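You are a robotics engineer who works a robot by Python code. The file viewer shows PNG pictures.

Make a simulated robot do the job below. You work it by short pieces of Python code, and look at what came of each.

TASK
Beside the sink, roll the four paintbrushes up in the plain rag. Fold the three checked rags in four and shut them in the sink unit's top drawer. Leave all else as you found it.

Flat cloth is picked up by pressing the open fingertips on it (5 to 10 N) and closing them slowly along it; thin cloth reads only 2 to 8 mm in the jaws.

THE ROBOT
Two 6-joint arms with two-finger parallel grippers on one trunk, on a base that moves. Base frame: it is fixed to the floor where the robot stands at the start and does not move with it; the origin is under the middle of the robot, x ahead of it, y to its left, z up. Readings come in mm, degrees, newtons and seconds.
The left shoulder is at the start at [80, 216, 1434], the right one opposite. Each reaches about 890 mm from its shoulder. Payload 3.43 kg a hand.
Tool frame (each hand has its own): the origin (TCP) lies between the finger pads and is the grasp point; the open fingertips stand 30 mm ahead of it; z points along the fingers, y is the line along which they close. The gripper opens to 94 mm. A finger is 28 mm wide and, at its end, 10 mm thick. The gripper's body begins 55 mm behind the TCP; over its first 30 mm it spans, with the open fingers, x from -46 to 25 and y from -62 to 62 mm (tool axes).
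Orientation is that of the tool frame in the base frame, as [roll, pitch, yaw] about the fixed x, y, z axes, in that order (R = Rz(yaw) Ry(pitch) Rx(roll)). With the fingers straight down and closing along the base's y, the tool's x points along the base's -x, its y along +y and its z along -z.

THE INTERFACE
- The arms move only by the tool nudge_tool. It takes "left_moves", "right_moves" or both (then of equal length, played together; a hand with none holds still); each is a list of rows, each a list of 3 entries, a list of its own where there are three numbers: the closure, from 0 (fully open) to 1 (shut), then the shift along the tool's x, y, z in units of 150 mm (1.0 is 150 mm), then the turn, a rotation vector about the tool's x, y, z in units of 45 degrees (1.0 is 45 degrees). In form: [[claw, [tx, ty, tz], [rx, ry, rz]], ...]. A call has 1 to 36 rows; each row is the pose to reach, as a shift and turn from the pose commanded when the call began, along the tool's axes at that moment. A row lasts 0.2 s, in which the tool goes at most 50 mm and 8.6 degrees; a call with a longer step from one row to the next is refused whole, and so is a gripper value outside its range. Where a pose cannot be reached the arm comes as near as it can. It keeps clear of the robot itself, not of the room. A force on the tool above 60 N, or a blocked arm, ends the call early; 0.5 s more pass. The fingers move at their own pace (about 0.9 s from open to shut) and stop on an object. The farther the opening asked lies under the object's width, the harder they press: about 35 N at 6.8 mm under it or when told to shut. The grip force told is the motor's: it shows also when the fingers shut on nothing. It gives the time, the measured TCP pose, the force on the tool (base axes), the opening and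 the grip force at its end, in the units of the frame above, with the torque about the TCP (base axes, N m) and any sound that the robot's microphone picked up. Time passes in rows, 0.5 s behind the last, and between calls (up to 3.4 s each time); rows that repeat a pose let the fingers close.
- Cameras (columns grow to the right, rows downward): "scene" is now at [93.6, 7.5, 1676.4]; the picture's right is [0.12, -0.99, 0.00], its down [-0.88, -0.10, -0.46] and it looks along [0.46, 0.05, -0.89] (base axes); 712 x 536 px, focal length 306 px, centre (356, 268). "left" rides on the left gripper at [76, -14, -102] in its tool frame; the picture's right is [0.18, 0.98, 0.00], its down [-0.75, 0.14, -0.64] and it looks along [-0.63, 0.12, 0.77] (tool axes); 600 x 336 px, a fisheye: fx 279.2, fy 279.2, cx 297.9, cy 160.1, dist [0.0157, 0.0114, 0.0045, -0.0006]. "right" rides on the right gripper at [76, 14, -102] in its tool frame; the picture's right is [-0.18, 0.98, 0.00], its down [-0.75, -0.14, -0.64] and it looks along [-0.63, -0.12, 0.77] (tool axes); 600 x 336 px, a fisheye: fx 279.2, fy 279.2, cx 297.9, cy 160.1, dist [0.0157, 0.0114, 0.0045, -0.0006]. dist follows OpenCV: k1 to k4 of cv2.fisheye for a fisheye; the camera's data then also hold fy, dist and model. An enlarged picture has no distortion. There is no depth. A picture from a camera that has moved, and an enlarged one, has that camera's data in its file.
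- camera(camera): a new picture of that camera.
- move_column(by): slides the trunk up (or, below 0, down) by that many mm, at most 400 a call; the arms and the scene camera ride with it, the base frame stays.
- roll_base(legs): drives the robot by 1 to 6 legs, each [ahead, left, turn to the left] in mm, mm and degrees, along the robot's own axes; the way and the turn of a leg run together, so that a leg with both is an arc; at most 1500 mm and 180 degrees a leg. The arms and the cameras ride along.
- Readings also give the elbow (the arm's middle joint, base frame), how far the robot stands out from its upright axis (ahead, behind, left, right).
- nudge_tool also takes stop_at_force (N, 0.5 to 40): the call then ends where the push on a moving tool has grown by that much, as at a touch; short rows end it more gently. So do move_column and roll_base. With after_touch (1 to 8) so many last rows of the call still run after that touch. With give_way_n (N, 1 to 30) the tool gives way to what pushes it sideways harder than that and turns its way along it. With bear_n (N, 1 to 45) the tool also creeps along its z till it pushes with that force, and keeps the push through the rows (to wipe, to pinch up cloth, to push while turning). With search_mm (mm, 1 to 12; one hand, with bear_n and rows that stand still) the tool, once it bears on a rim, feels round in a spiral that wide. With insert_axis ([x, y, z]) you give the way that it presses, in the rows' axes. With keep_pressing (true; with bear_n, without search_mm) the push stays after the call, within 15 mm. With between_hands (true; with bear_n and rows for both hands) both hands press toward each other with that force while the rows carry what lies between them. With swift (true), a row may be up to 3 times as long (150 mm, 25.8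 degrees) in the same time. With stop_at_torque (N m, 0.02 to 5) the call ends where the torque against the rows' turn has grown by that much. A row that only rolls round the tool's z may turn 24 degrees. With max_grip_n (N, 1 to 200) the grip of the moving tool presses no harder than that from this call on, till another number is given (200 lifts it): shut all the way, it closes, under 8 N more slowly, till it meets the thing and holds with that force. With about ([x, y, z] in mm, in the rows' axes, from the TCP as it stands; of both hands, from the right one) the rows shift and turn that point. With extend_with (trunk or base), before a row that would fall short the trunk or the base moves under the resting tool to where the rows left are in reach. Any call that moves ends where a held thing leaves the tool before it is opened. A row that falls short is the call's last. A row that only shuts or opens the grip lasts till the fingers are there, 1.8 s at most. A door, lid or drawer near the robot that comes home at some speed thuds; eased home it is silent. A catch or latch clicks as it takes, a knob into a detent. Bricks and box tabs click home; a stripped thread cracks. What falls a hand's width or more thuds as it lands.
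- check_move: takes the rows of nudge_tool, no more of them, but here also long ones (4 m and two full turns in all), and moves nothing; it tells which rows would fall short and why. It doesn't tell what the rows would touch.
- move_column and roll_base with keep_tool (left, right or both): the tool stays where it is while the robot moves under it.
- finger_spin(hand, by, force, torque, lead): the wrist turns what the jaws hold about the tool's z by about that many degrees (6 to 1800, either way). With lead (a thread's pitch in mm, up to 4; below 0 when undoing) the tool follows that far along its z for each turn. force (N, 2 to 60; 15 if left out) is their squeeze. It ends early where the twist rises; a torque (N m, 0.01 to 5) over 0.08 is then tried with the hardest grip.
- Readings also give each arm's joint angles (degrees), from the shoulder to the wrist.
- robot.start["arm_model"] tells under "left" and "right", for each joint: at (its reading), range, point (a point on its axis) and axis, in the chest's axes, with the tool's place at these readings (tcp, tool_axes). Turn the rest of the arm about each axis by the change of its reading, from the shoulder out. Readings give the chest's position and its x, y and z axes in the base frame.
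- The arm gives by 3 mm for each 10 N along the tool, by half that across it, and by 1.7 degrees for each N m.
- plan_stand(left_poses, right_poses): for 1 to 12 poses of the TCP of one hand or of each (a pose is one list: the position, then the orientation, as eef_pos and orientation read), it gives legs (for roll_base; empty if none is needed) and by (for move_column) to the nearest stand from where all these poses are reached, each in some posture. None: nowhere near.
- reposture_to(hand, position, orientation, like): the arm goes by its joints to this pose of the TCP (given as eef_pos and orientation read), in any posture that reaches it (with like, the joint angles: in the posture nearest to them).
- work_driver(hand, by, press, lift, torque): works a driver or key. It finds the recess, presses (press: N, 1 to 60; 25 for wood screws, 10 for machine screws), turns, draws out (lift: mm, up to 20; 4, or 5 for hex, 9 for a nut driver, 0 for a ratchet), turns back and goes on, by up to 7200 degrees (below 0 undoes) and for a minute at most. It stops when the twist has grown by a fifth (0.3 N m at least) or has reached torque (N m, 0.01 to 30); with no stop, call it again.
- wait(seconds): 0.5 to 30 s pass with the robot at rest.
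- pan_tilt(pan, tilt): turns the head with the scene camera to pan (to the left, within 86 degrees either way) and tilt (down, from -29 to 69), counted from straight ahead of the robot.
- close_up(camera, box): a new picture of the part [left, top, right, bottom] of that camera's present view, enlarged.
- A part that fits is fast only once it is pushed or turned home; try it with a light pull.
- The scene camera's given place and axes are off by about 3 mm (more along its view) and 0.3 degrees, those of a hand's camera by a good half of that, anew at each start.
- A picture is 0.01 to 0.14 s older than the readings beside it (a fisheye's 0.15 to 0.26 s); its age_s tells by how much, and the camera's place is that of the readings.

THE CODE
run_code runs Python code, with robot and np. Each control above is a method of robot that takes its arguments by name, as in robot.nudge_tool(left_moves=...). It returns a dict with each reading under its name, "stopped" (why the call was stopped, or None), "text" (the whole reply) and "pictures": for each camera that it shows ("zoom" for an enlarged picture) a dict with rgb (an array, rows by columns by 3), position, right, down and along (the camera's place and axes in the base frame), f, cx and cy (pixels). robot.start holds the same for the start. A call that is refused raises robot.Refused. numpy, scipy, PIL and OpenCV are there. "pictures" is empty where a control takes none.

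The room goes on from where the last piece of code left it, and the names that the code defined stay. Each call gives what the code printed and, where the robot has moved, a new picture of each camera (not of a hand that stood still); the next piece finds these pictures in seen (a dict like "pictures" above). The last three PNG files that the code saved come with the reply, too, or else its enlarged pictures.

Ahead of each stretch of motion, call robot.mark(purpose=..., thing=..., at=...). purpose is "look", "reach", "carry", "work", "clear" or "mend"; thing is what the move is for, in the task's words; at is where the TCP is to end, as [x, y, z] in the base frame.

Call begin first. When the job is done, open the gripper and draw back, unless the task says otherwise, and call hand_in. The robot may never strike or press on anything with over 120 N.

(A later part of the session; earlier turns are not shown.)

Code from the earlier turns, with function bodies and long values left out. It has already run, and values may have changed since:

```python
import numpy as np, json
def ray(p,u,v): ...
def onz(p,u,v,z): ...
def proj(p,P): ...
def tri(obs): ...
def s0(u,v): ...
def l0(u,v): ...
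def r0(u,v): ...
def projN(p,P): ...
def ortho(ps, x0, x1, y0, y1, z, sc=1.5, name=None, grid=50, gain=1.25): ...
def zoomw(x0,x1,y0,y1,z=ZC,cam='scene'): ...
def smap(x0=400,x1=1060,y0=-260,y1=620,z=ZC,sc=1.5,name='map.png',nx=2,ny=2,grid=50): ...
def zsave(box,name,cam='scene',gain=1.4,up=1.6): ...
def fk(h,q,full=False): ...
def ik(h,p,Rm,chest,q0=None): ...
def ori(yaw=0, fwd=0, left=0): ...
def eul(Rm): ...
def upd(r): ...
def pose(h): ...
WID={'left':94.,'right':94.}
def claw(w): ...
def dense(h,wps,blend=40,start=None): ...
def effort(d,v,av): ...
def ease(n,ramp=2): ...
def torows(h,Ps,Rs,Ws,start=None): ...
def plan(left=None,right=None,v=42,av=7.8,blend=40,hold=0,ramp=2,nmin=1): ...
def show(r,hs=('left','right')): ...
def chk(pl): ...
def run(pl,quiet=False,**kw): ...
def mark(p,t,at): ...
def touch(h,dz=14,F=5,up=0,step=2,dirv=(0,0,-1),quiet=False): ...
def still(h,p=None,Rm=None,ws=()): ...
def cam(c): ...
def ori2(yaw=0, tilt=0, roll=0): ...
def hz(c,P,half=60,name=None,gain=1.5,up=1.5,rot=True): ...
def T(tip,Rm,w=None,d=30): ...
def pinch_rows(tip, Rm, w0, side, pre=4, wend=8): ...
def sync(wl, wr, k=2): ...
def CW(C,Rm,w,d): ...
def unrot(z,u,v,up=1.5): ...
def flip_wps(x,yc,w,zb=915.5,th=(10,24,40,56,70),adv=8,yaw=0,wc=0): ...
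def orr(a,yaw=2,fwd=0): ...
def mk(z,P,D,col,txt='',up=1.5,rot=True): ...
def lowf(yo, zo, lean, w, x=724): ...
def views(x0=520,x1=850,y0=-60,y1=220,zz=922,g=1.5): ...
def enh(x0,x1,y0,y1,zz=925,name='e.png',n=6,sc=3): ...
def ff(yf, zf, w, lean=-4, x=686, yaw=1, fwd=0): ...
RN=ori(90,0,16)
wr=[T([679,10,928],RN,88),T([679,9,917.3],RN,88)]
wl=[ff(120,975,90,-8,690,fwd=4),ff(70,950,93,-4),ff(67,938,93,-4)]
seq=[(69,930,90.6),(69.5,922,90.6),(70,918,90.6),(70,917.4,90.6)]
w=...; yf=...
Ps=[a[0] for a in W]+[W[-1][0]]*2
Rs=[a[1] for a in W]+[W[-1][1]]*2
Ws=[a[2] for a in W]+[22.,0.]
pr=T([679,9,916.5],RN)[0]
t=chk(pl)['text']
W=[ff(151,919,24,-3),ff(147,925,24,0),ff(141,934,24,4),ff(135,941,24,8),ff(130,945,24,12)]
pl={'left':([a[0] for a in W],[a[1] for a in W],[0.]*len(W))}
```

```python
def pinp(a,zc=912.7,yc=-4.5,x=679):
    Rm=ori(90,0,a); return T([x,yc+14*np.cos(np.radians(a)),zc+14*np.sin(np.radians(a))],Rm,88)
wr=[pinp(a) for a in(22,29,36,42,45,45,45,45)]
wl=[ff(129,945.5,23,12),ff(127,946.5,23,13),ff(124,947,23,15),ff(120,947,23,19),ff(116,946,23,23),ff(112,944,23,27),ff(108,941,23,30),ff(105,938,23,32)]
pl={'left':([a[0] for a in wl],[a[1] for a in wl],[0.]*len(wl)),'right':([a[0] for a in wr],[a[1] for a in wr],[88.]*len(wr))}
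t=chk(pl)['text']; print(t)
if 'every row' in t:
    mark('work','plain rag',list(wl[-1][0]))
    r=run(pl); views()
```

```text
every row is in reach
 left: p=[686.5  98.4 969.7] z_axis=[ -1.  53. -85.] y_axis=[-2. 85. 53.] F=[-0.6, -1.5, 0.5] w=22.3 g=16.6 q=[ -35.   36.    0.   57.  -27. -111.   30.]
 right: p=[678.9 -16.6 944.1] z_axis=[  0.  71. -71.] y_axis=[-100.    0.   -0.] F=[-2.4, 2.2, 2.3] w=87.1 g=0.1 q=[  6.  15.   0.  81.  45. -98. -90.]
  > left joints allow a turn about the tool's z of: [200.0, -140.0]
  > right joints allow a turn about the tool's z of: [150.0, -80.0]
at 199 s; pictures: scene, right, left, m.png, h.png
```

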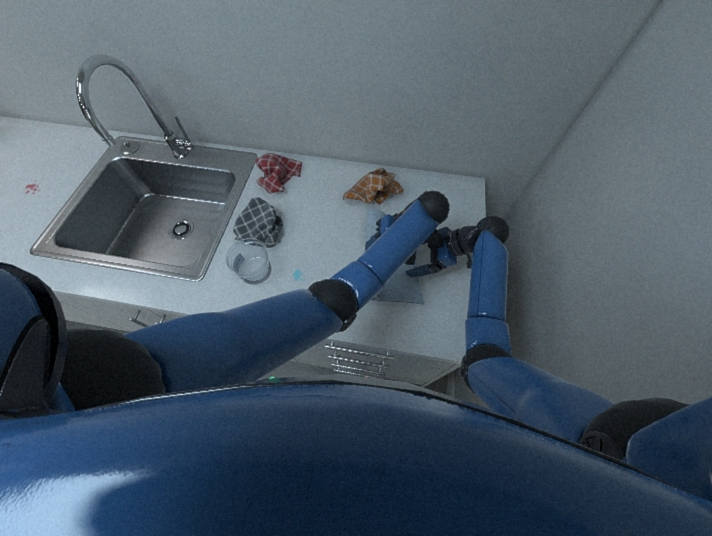

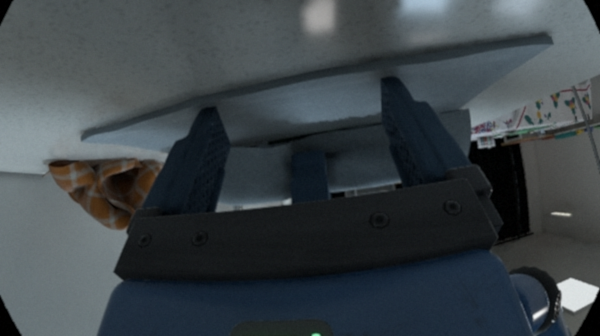

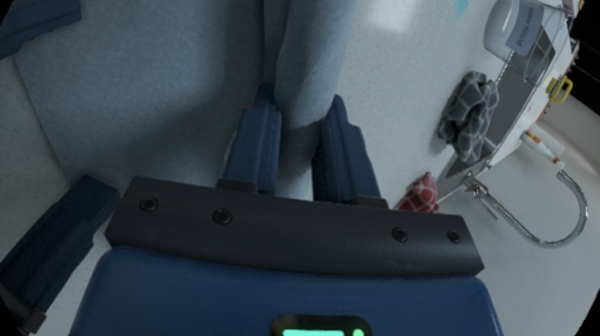

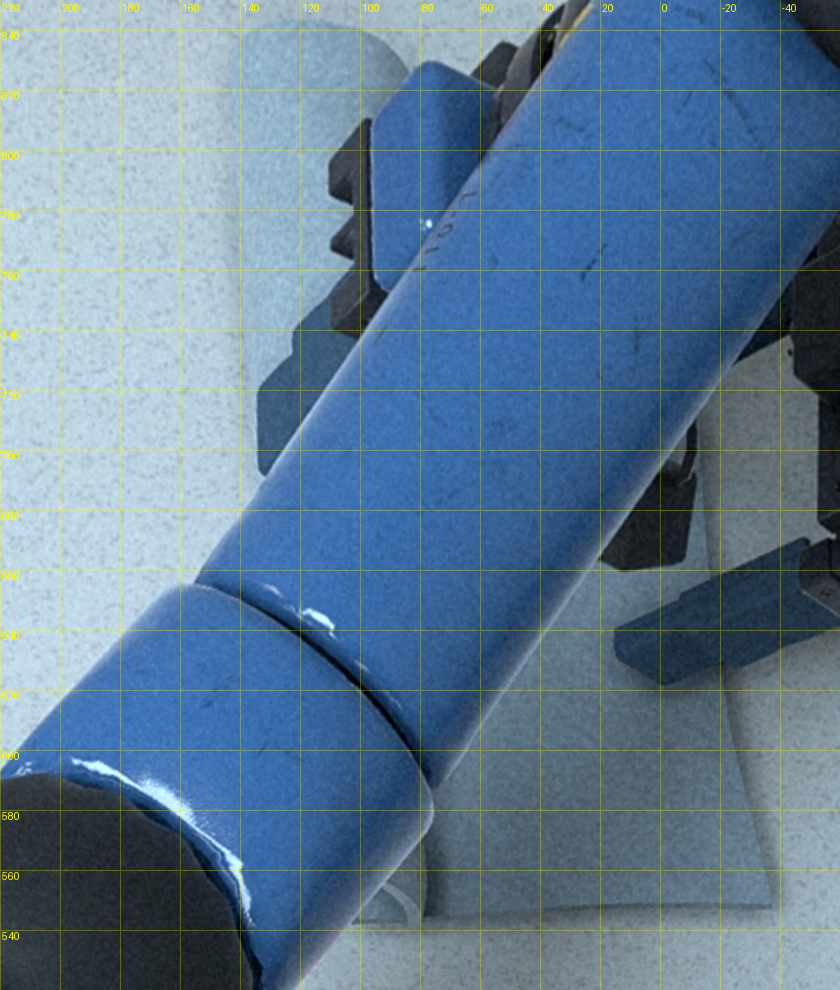

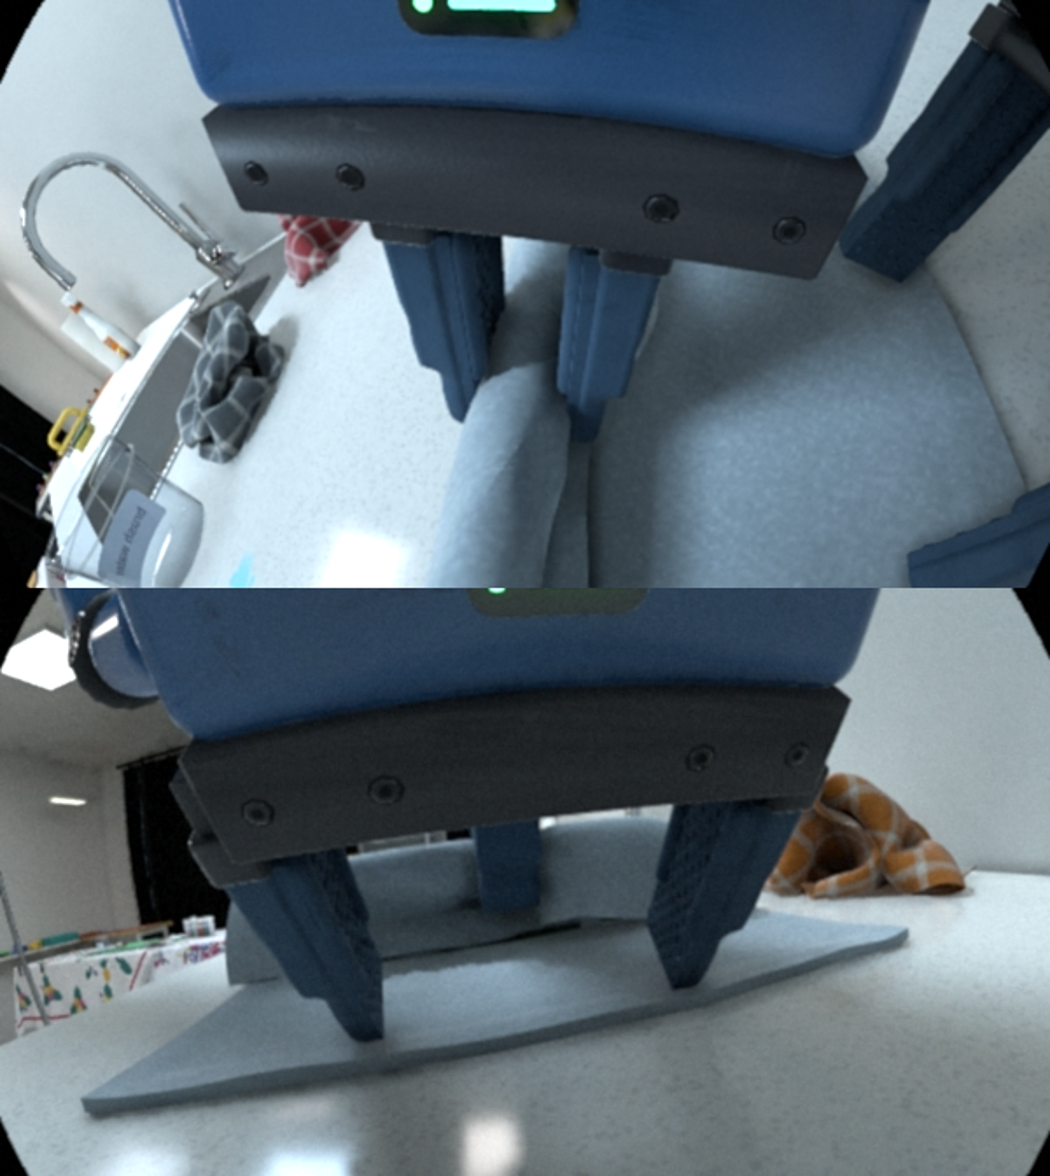

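```python
z1=hz('right',[690,105,928],half=85,name='zr.png',gain=2.6)
z2=hz('right',[560,95,925],half=50,name='zr2.png',gain=2.2)
z3=hz('left',[660,105,935],half=70,name='zl.png',gain=2.0)
for P in([686,105,938],[686,105,914],[686,120,914],[686,90,914],[640,100,914],[730,100,914]):
    u,v=proj(z1,P); print(P,np.round([(z1['rgb'].shape[1]-u)*1.5,(z1['rgb'].shape[0]-v)*1.5]))
print(z1['position'])
```

```text
[686, 105, 938] [418. 392.]
[686, 105, 914] [436. 524.]
[686, 120, 914] [427. 510.]
[686, 90, 914] [446. 539.]
[640, 100, 914] [175. 570.]
[730, 100, 914] [680. 491.]
[ 664.3 -143.6  962.3]
at 199 s; pictures: zr.png, zr2.png, zl.png
```

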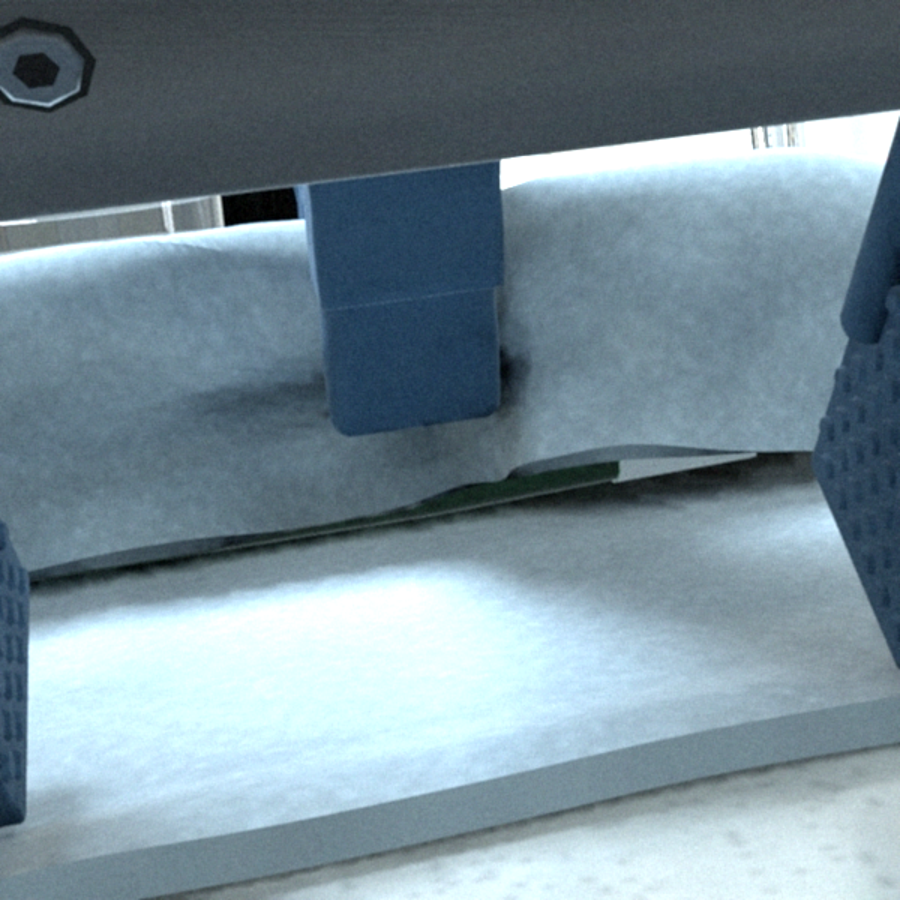

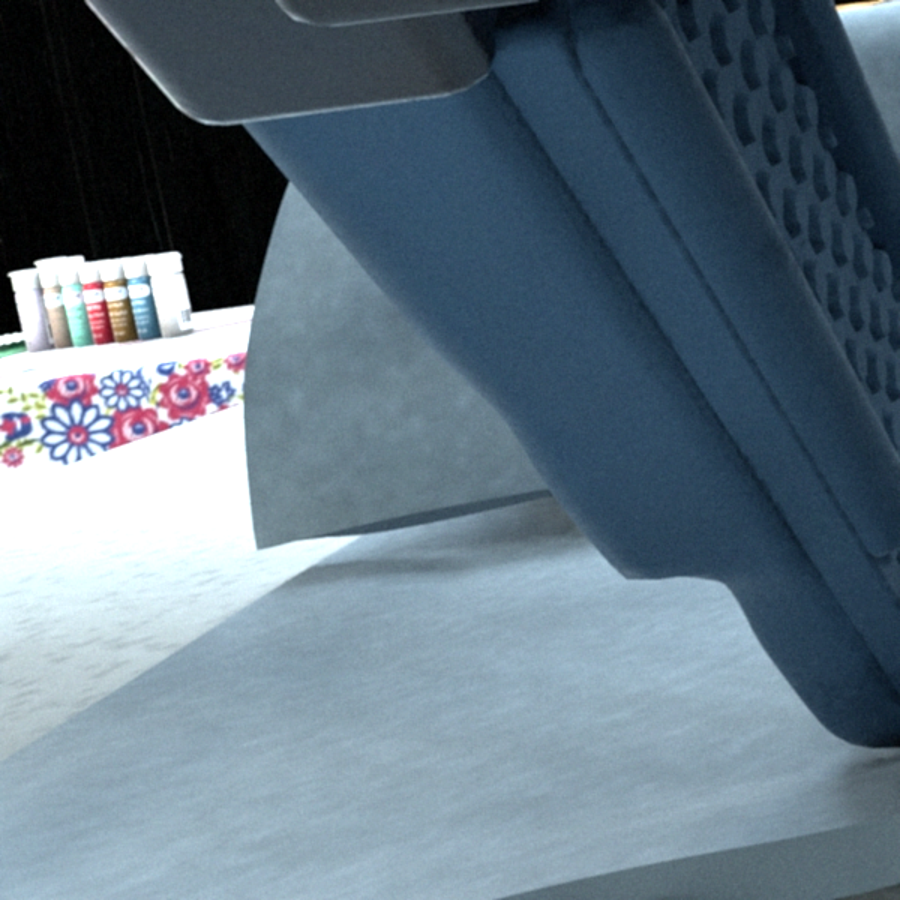

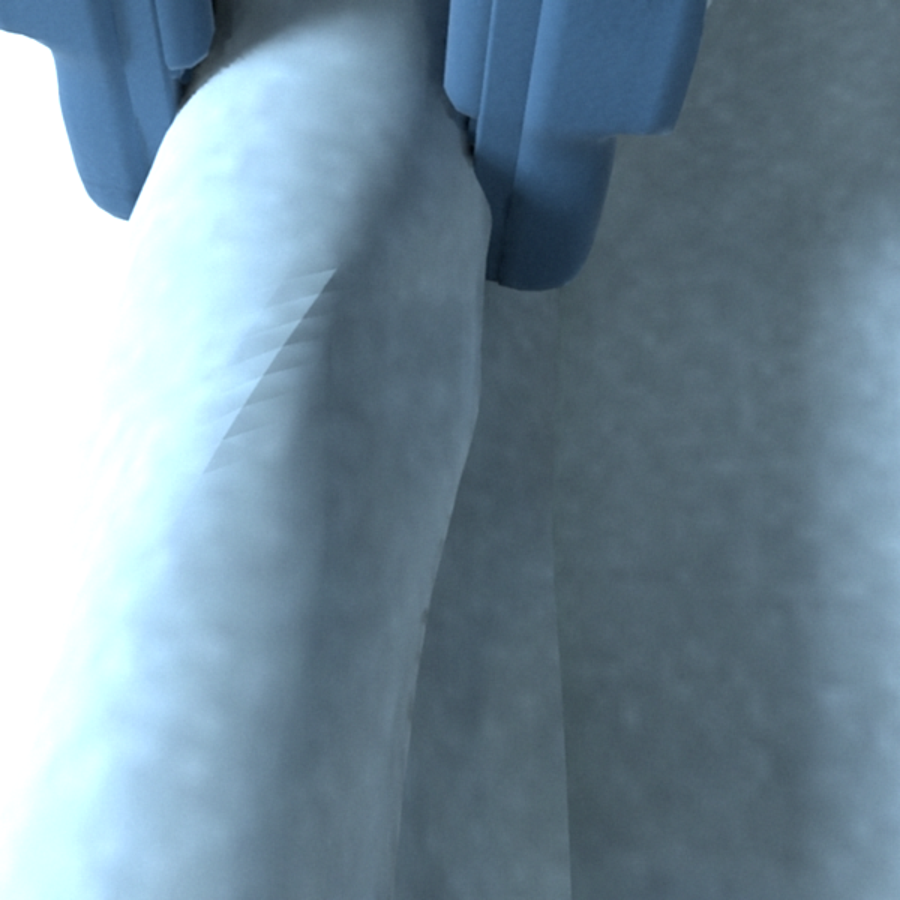

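```python
R45=ori(90,0,45)
wr=[T([679,y,z],R45,88) for y,z in((2,926),(-12,928),(-35,929),(-62,929),(-88,929),(-106,929),(-112,929),(-112,929),(-112,929),(-112,929))]
wl=[ff(105,938,22.5,32),ff(105,938,22.5,32),ff(106,937,22.5,35),ff(107,935.5,22.5,40),ff(107,933,22.5,45),ff(105,930.5,22.5,49),ff(102,928.5,22.5,52),ff(99,927,22.5,54),ff(96,925.5,22.5,55),ff(94,924.5,22.5,55)]
pl={'left':([a[0] for a in wl],[a[1] for a in wl],[0.]*len(wl)),'right':([a[0] for a in wr],[a[1] for a in wr],[88.]*len(wr))}
t=chk(pl)['text']; print(t)
if 'every row' in t:
    mark('work','plain rag',list(wl[-1][0]))
    r=run(pl)
    z1=hz('right',[690,100,925],half=95,name='zr.png',gain=2.6)
    z3=hz('left',[660,105,925],half=90,name='zl.png',gain=2.0)
```

```text
left hand would fall short: row 7, 8, 9, 10 (row 7: the arm is stretched; short by 7.0 mm and 3.0 degrees; no clear posture reaches the last pose from here; it does with the base 0.0 mm ahead and -200.0 to the left; it does with the tool turned by [-30.0, -1.0, 0.0] degrees about the base axes; with extend_with the robot looks for a place from which the rows are in reach)
at 199 s; pictures: scene
```

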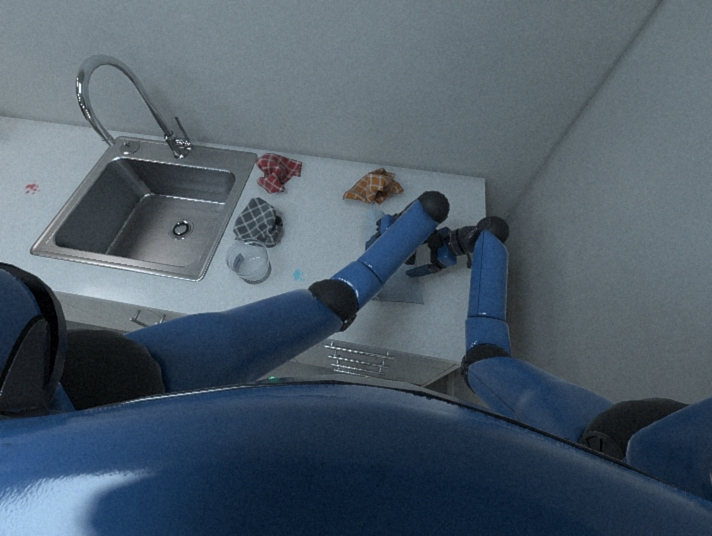

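```python
wl=[ff(105,938,22.5,32),ff(105,938,22.5,32),ff(106,937,22.5,35),ff(107,935.5,22.5,39),ff(107,933,22.5,42),ff(105,930.5,22.5,44),ff(102,928.5,22.5,44),ff(99,926.5,22.5,44),ff(96,924.8,22.5,44),ff(94,923.3,22.5,43)]
pl={'left':([a[0] for a in wl],[a[1] for a in wl],[0.]*len(wl)),'right':([a[0] for a in wr],[a[1] for a in wr],[88.]*len(wr))}
t=chk(pl)['text']; print(t)
if 'every row' in t:
    mark('work','plain rag',list(wl[-1][0]))
    r=run(pl)
    z1=hz('right',[690,100,925],half=95,name='zr.png',gain=2.6)
    z3=hz('left',[660,105,925],half=90,name='zl.png',gain=2.0)
```

```text
every row is in reach
 left: p=[685.8  82.2 952.6] z_axis=[ -1.  68. -73.] y_axis=[-1. 73. 68.] F=[-2.1, -1.4, 0.5] w=22.3 g=16.3 q=[ -39.   47.    0.   29.  -33. -105.   40.]
 right: p=[ 680.  -132.8  949.4] z_axis=[ -0.  71. -71.] y_axis=[-100.   -0.   -0.] F=[-2.3, 3.2, -0.3] w=87.1 g=0.0 q=[  20.   20.    0.   75.   44. -107. -101.]
  > left joints allow a turn about the tool's z of: [210.0, -130.0]
  > right joints allow a turn about the tool's z of: [270.0, -70.0]
at 201 s; pictures: scene, right, left, zr.png, zl.png
```

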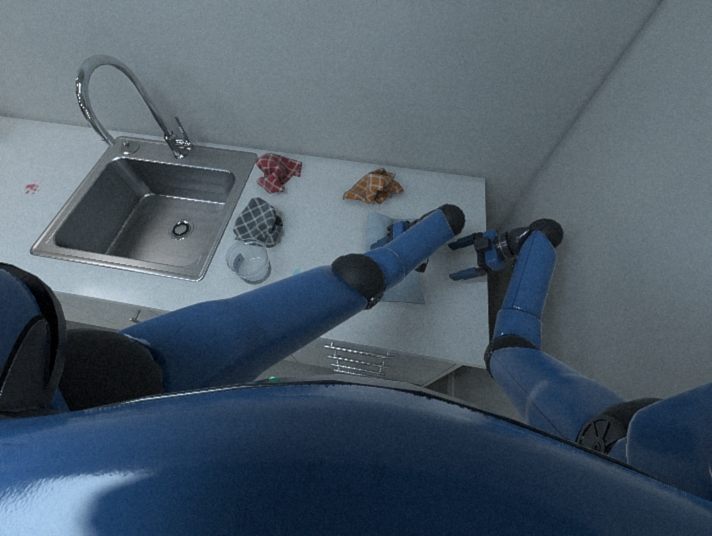

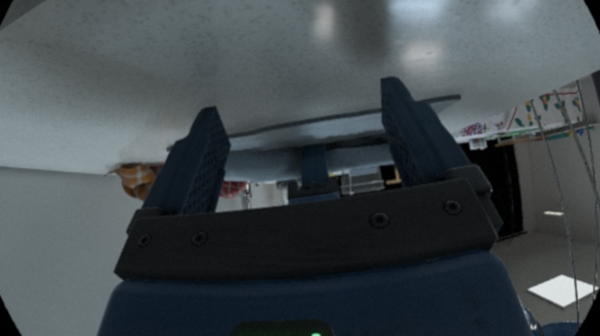

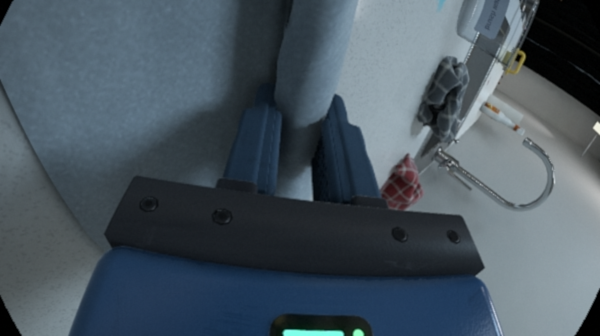

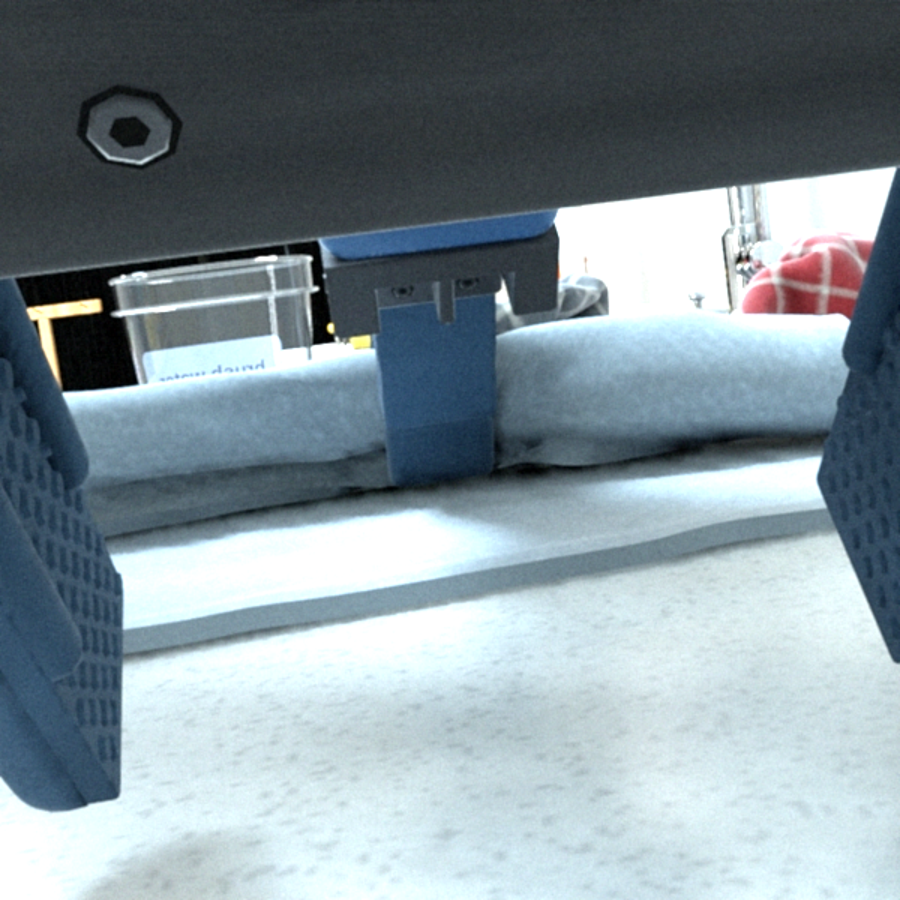

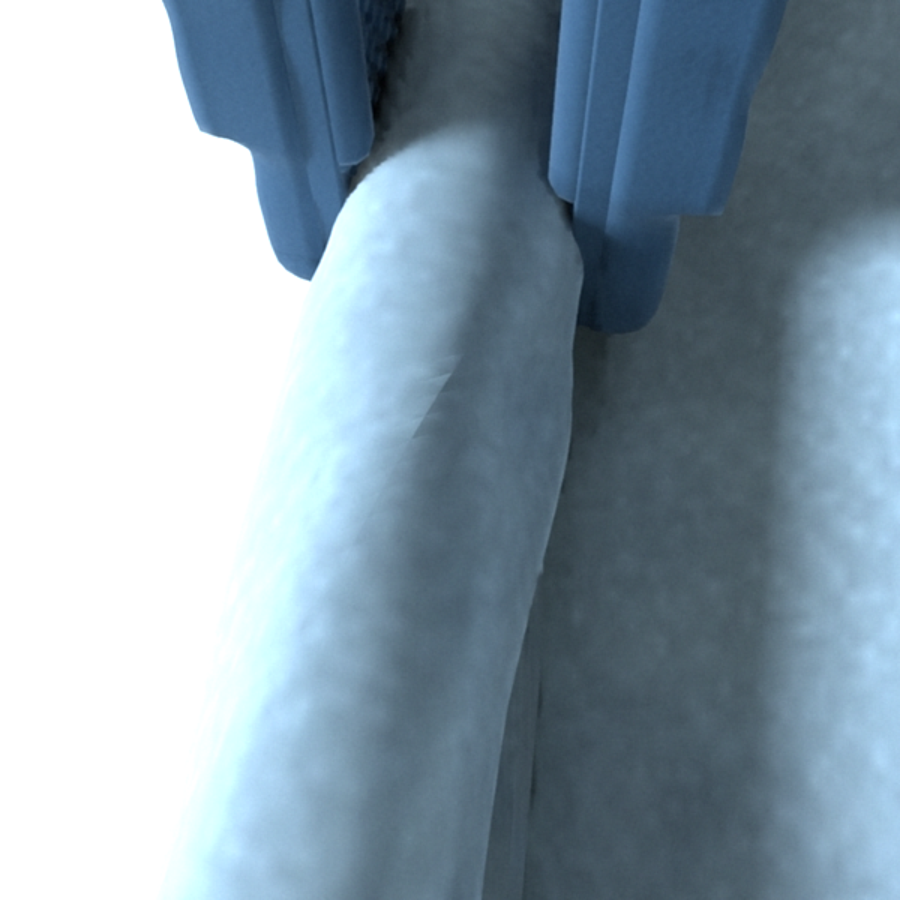

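```python
z=zoomw(520,850,-60,220,922); ortho([z],520,850,-60,220,922,3,'m.png',grid=20,gain=1.4)
z1=hz('right',[565,90,925],half=45,name='zr.png',gain=2.2)
z2=hz('right',[720,95,925],half=45,name='zr2.png',gain=2.6)
```

```text
at 201 s; pictures: m.png, zr.png, zr2.png
```

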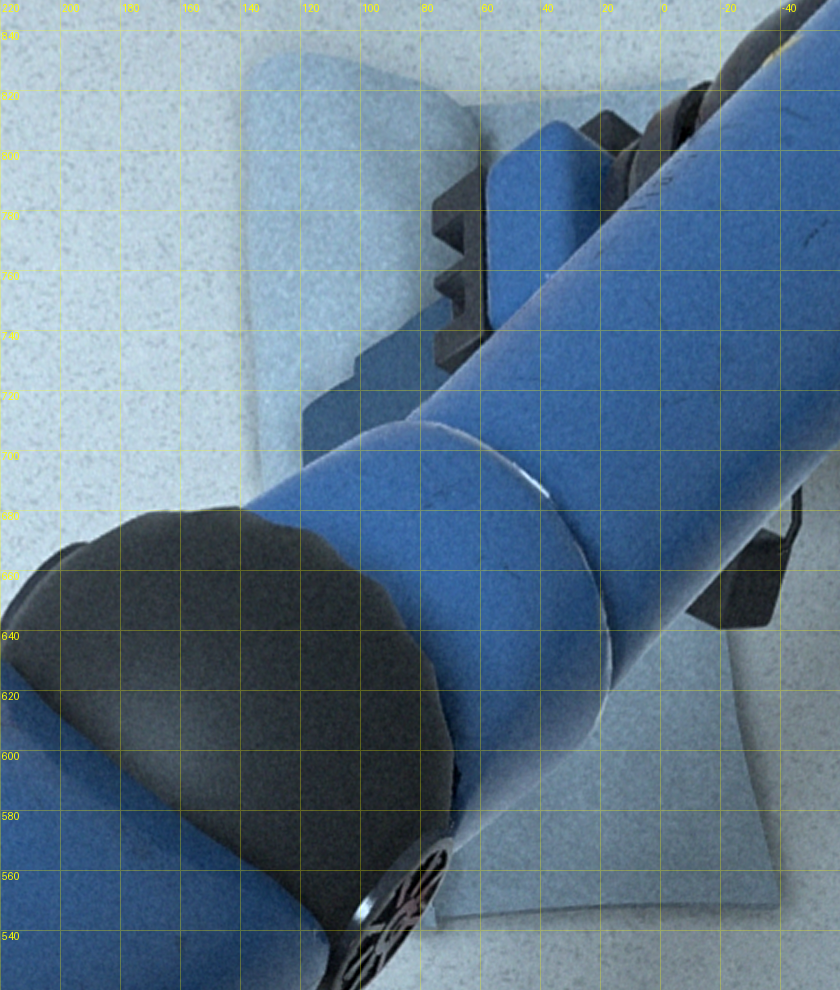

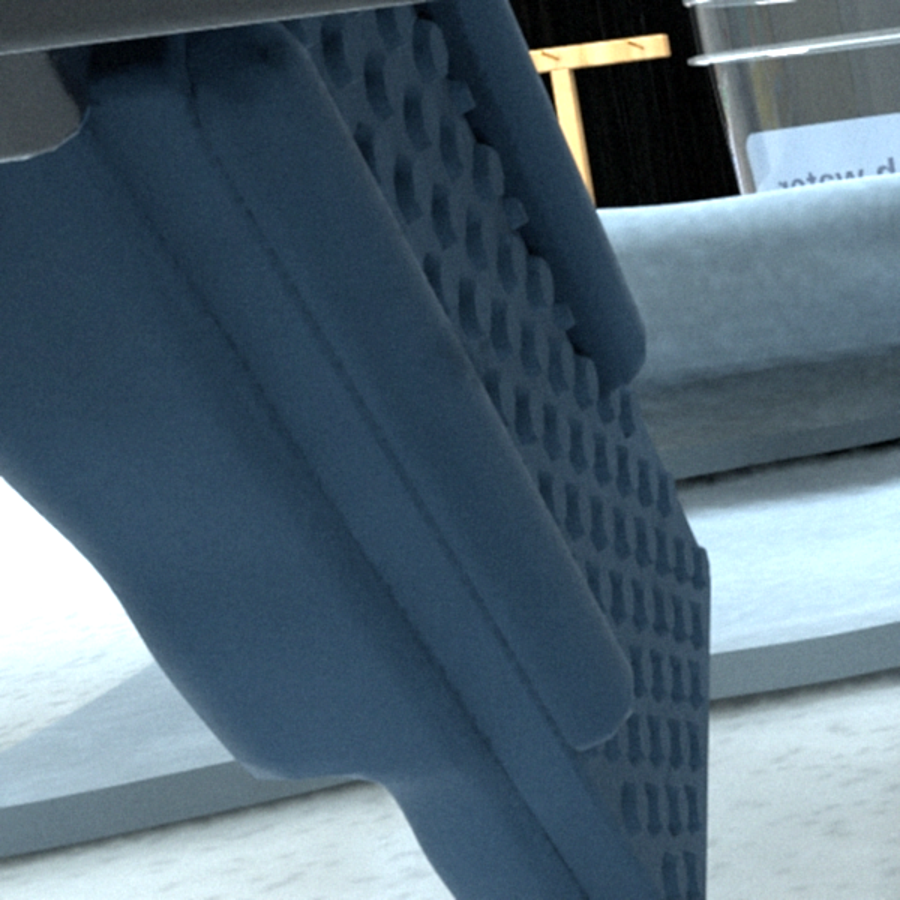

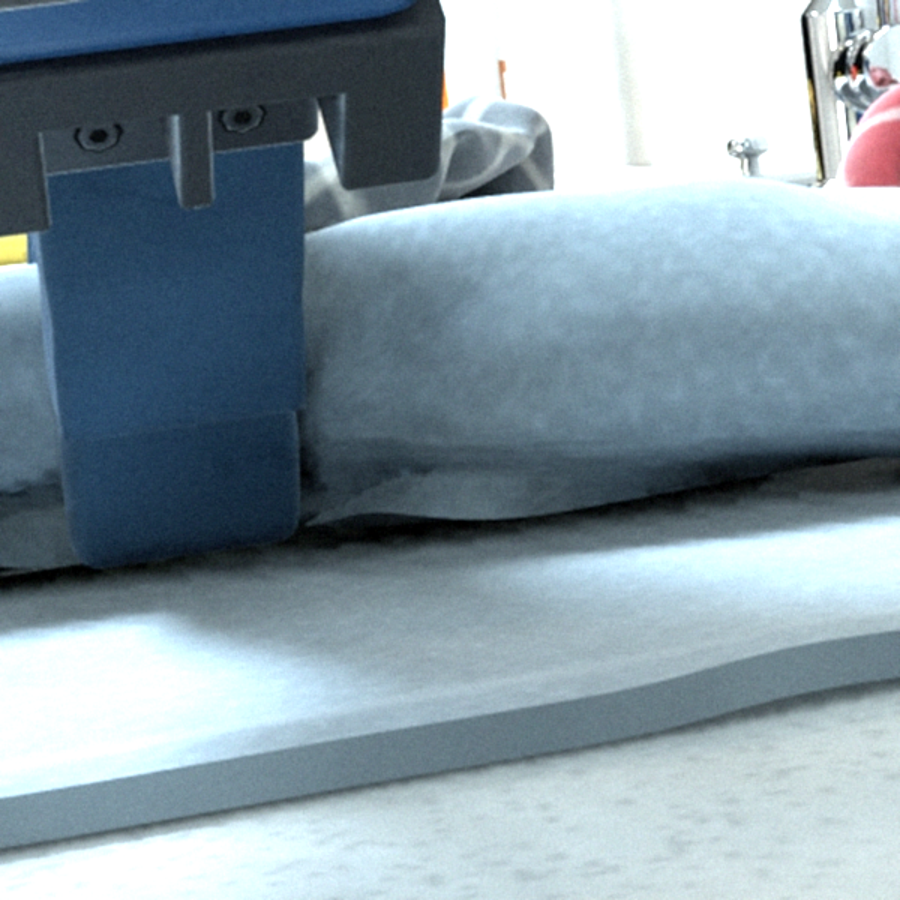

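```python
wl=[ff(92.5,921.8,22.5,37),ff(91,920.6,22.5,31),ff(90.5,919.8,22.5,26)]+[ff(y,919.8,22.5,26) for y in(94,99,104,109,114)]
pl={'left':([a[0] for a in wl],[a[1] for a in wl],[0.]*len(wl))}
mark('work','plain rag',list(wl[-1][0]))
r=run(pl)
z=zoomw(520,850,-60,220,922); ortho([z],520,850,-60,220,922,3,'m.png',grid=20,gain=1.4)
z1=hz('right',[690,110,925],half=95,name='zr.png',gain=2.6)
z3=hz('left',[660,115,925],half=90,name='zl.png',gain=2.0)
```

```text
left: p=[685.7 110.5 951.9] z_axis=[ -1.  44. -90.] y_axis=[-2. 90. 44.] F=[-1.1, -0.8, 1.1] w=22.3 g=16.2 q=[ -33.   32.    0.   63.  -23. -108.   29.]
  > left joints allow a turn about the tool's z of: [200.0, -140.0]
at 203 s; pictures: scene, left, m.png, zr.png, zl.png
```

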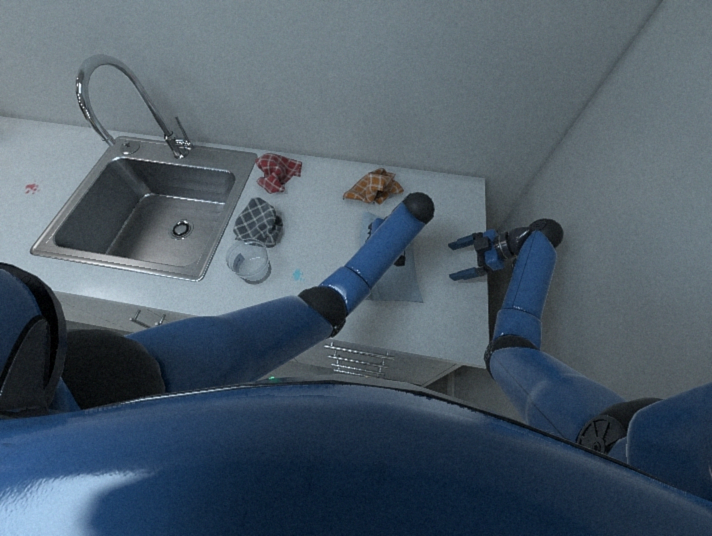

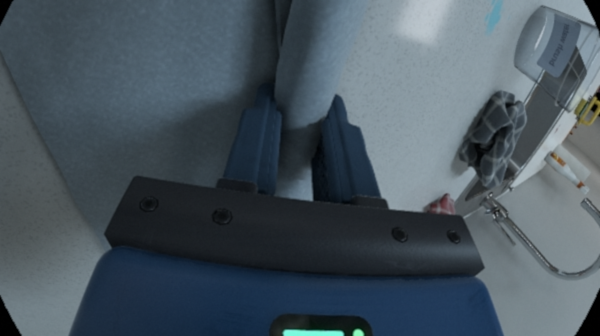

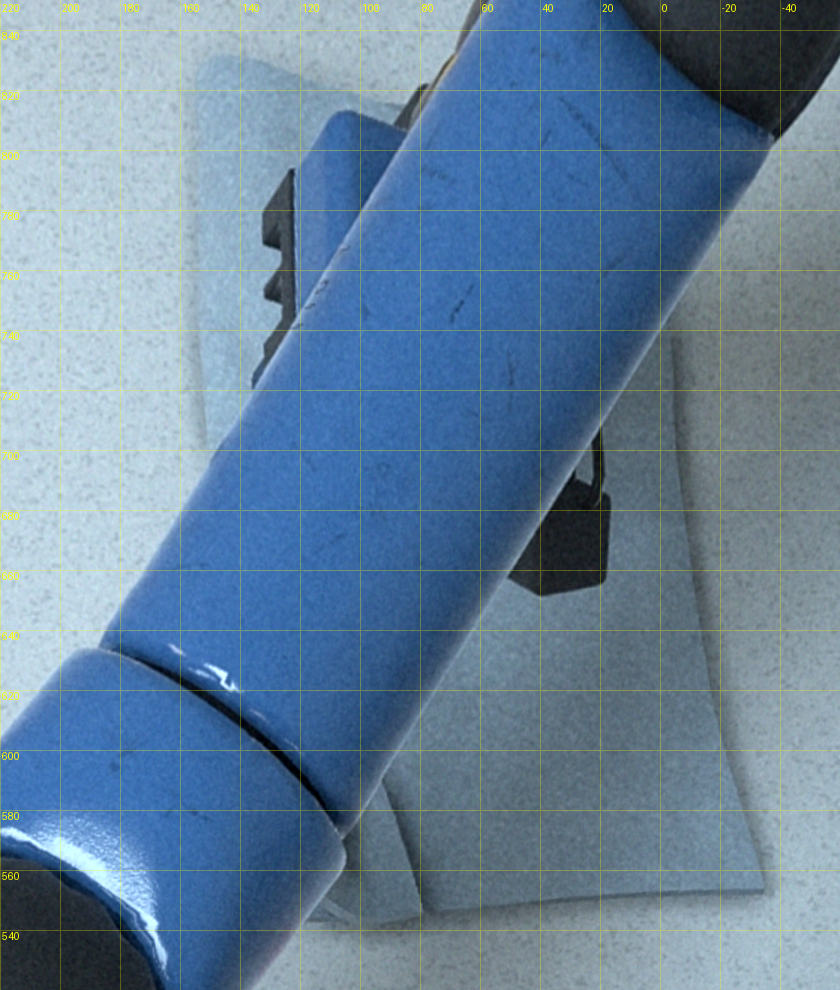

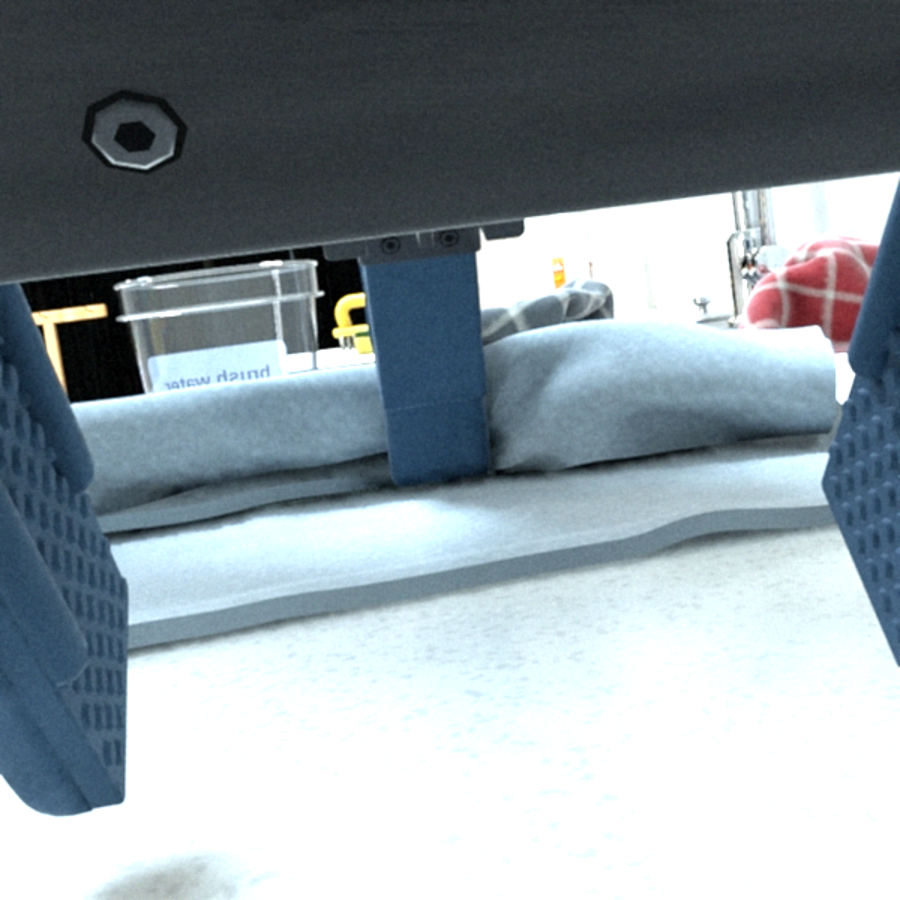

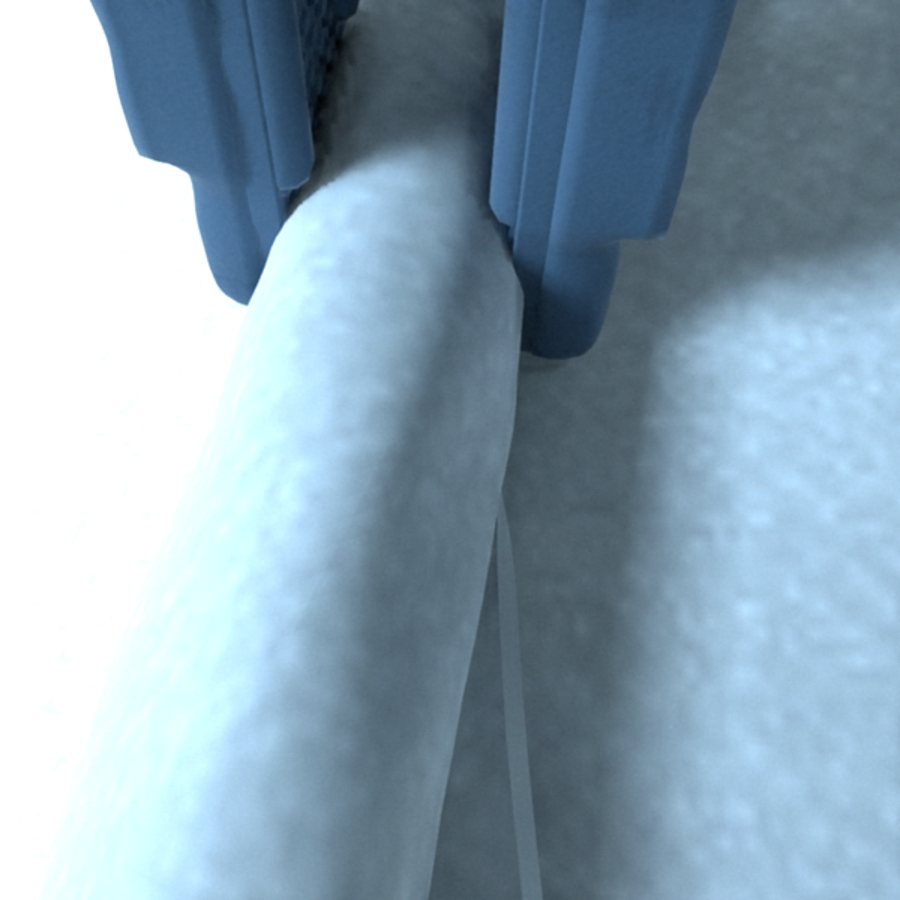

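```python
wl=[ff(114,919.8,24,26),ff(112,919.8,28,26),ff(107,919.8,33,26),ff(101,919.6,38,25),ff(95,919.4,43,24),ff(88,919.2,49,22),ff(81,919,55,20),ff(74,919,62,18),ff(68,921,68,16),ff(65,930,72,14),ff(66,946,74,11),ff(78,964,74,7,fwd=2),ff(102,976,74,2,fwd=4),ff(135,984,74,-3,fwd=6),ff(170,988,74,-7,fwd=8),ff(200,990,74,-10,fwd=9),ff(215,990,74,-11,fwd=10)]
pl={'left':([a[0] for a in wl],[a[1] for a in wl],[a[2] for a in wl])}
t=chk(pl)['text']; print(t)
if 'every row' in t:
    mark('clear','plain rag',list(wl[-1][0]))
    r=run(pl)
    z=zoomw(520,850,-60,220,922); ortho([z],520,850,-60,220,922,3,'m.png',grid=20,gain=1.4)
    z1=hz('right',[690,100,925],half=110,name='zr.png',gain=2.2)
```

```text
every row is in reach
 left: p=[ 680.4  257.5 1011.5] z_axis=[ 17. -19. -97.] y_axis=[ -2.  98. -19.] F=[0.2, -1.0, -0.9] w=74.8 g=0.1 q=[  -3.   13.    0.  106.   11. -108.    9.]
  > left joints allow a turn about the tool's z of: [180.0, -160.0]
at 212 s; pictures: scene, left, m.png, zr.png
```

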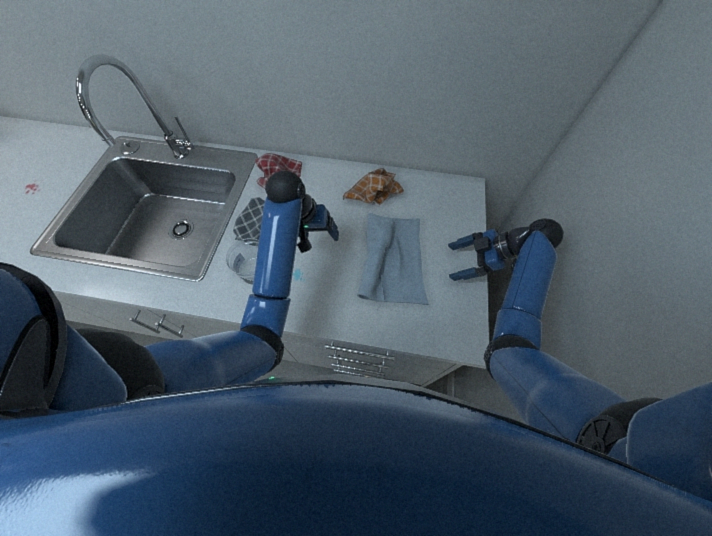

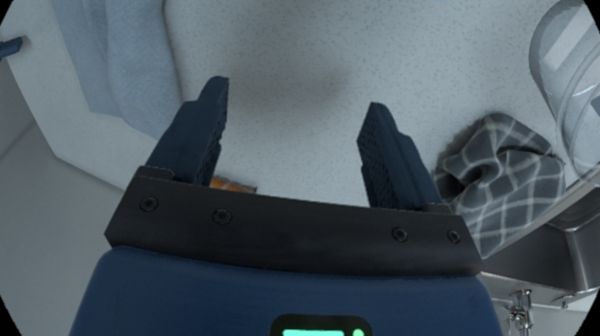

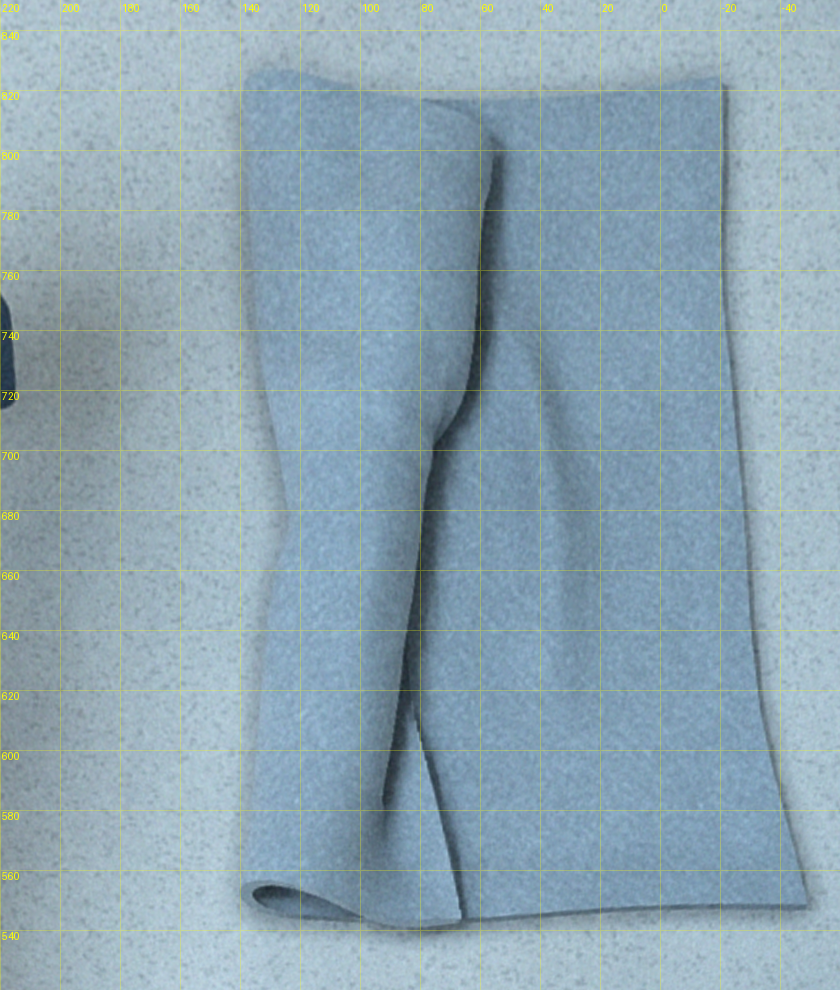

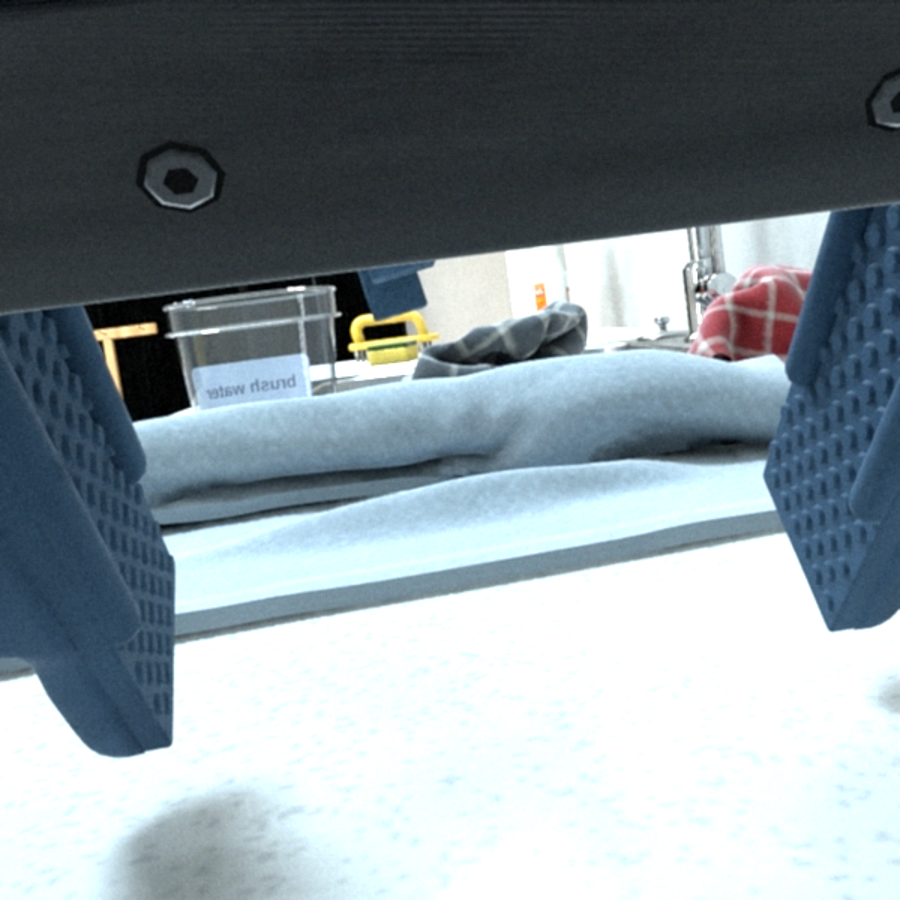

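```python
z1=hz('right',[690,100,925],half=110,name='zr.png',gain=2.2)
def ony(p,u,v,y):
    d=ray(p,u,v); o=np.array(p['position']); 
    d=d[1] if isinstance(d,tuple) else d
    return o+d*(y-o[1])/d[1]
for (u,v) in((140,421),(200,407),(300,396),(400,381),(500,368),(600,353),(660,351),(740,360)):
    uu,vv=unrot(z1,u,v); print((u,v),np.round(ony(z1,uu,vv,100),1))
```

```text
(140, 421) [588.1 100.  947.6]
(200, 407) [607.9 100.  949.5]
(300, 396) [640.6 100.  948.6]
(400, 381) [674.3 100.  949.1]
(500, 368) [708.7 100.  948.9]
(600, 353) [743.8 100.  949.3]
(660, 351) [765.  100.  947.2]
(740, 360) [793.3 100.  940.3]
at 212 s; pictures: zr.png
```

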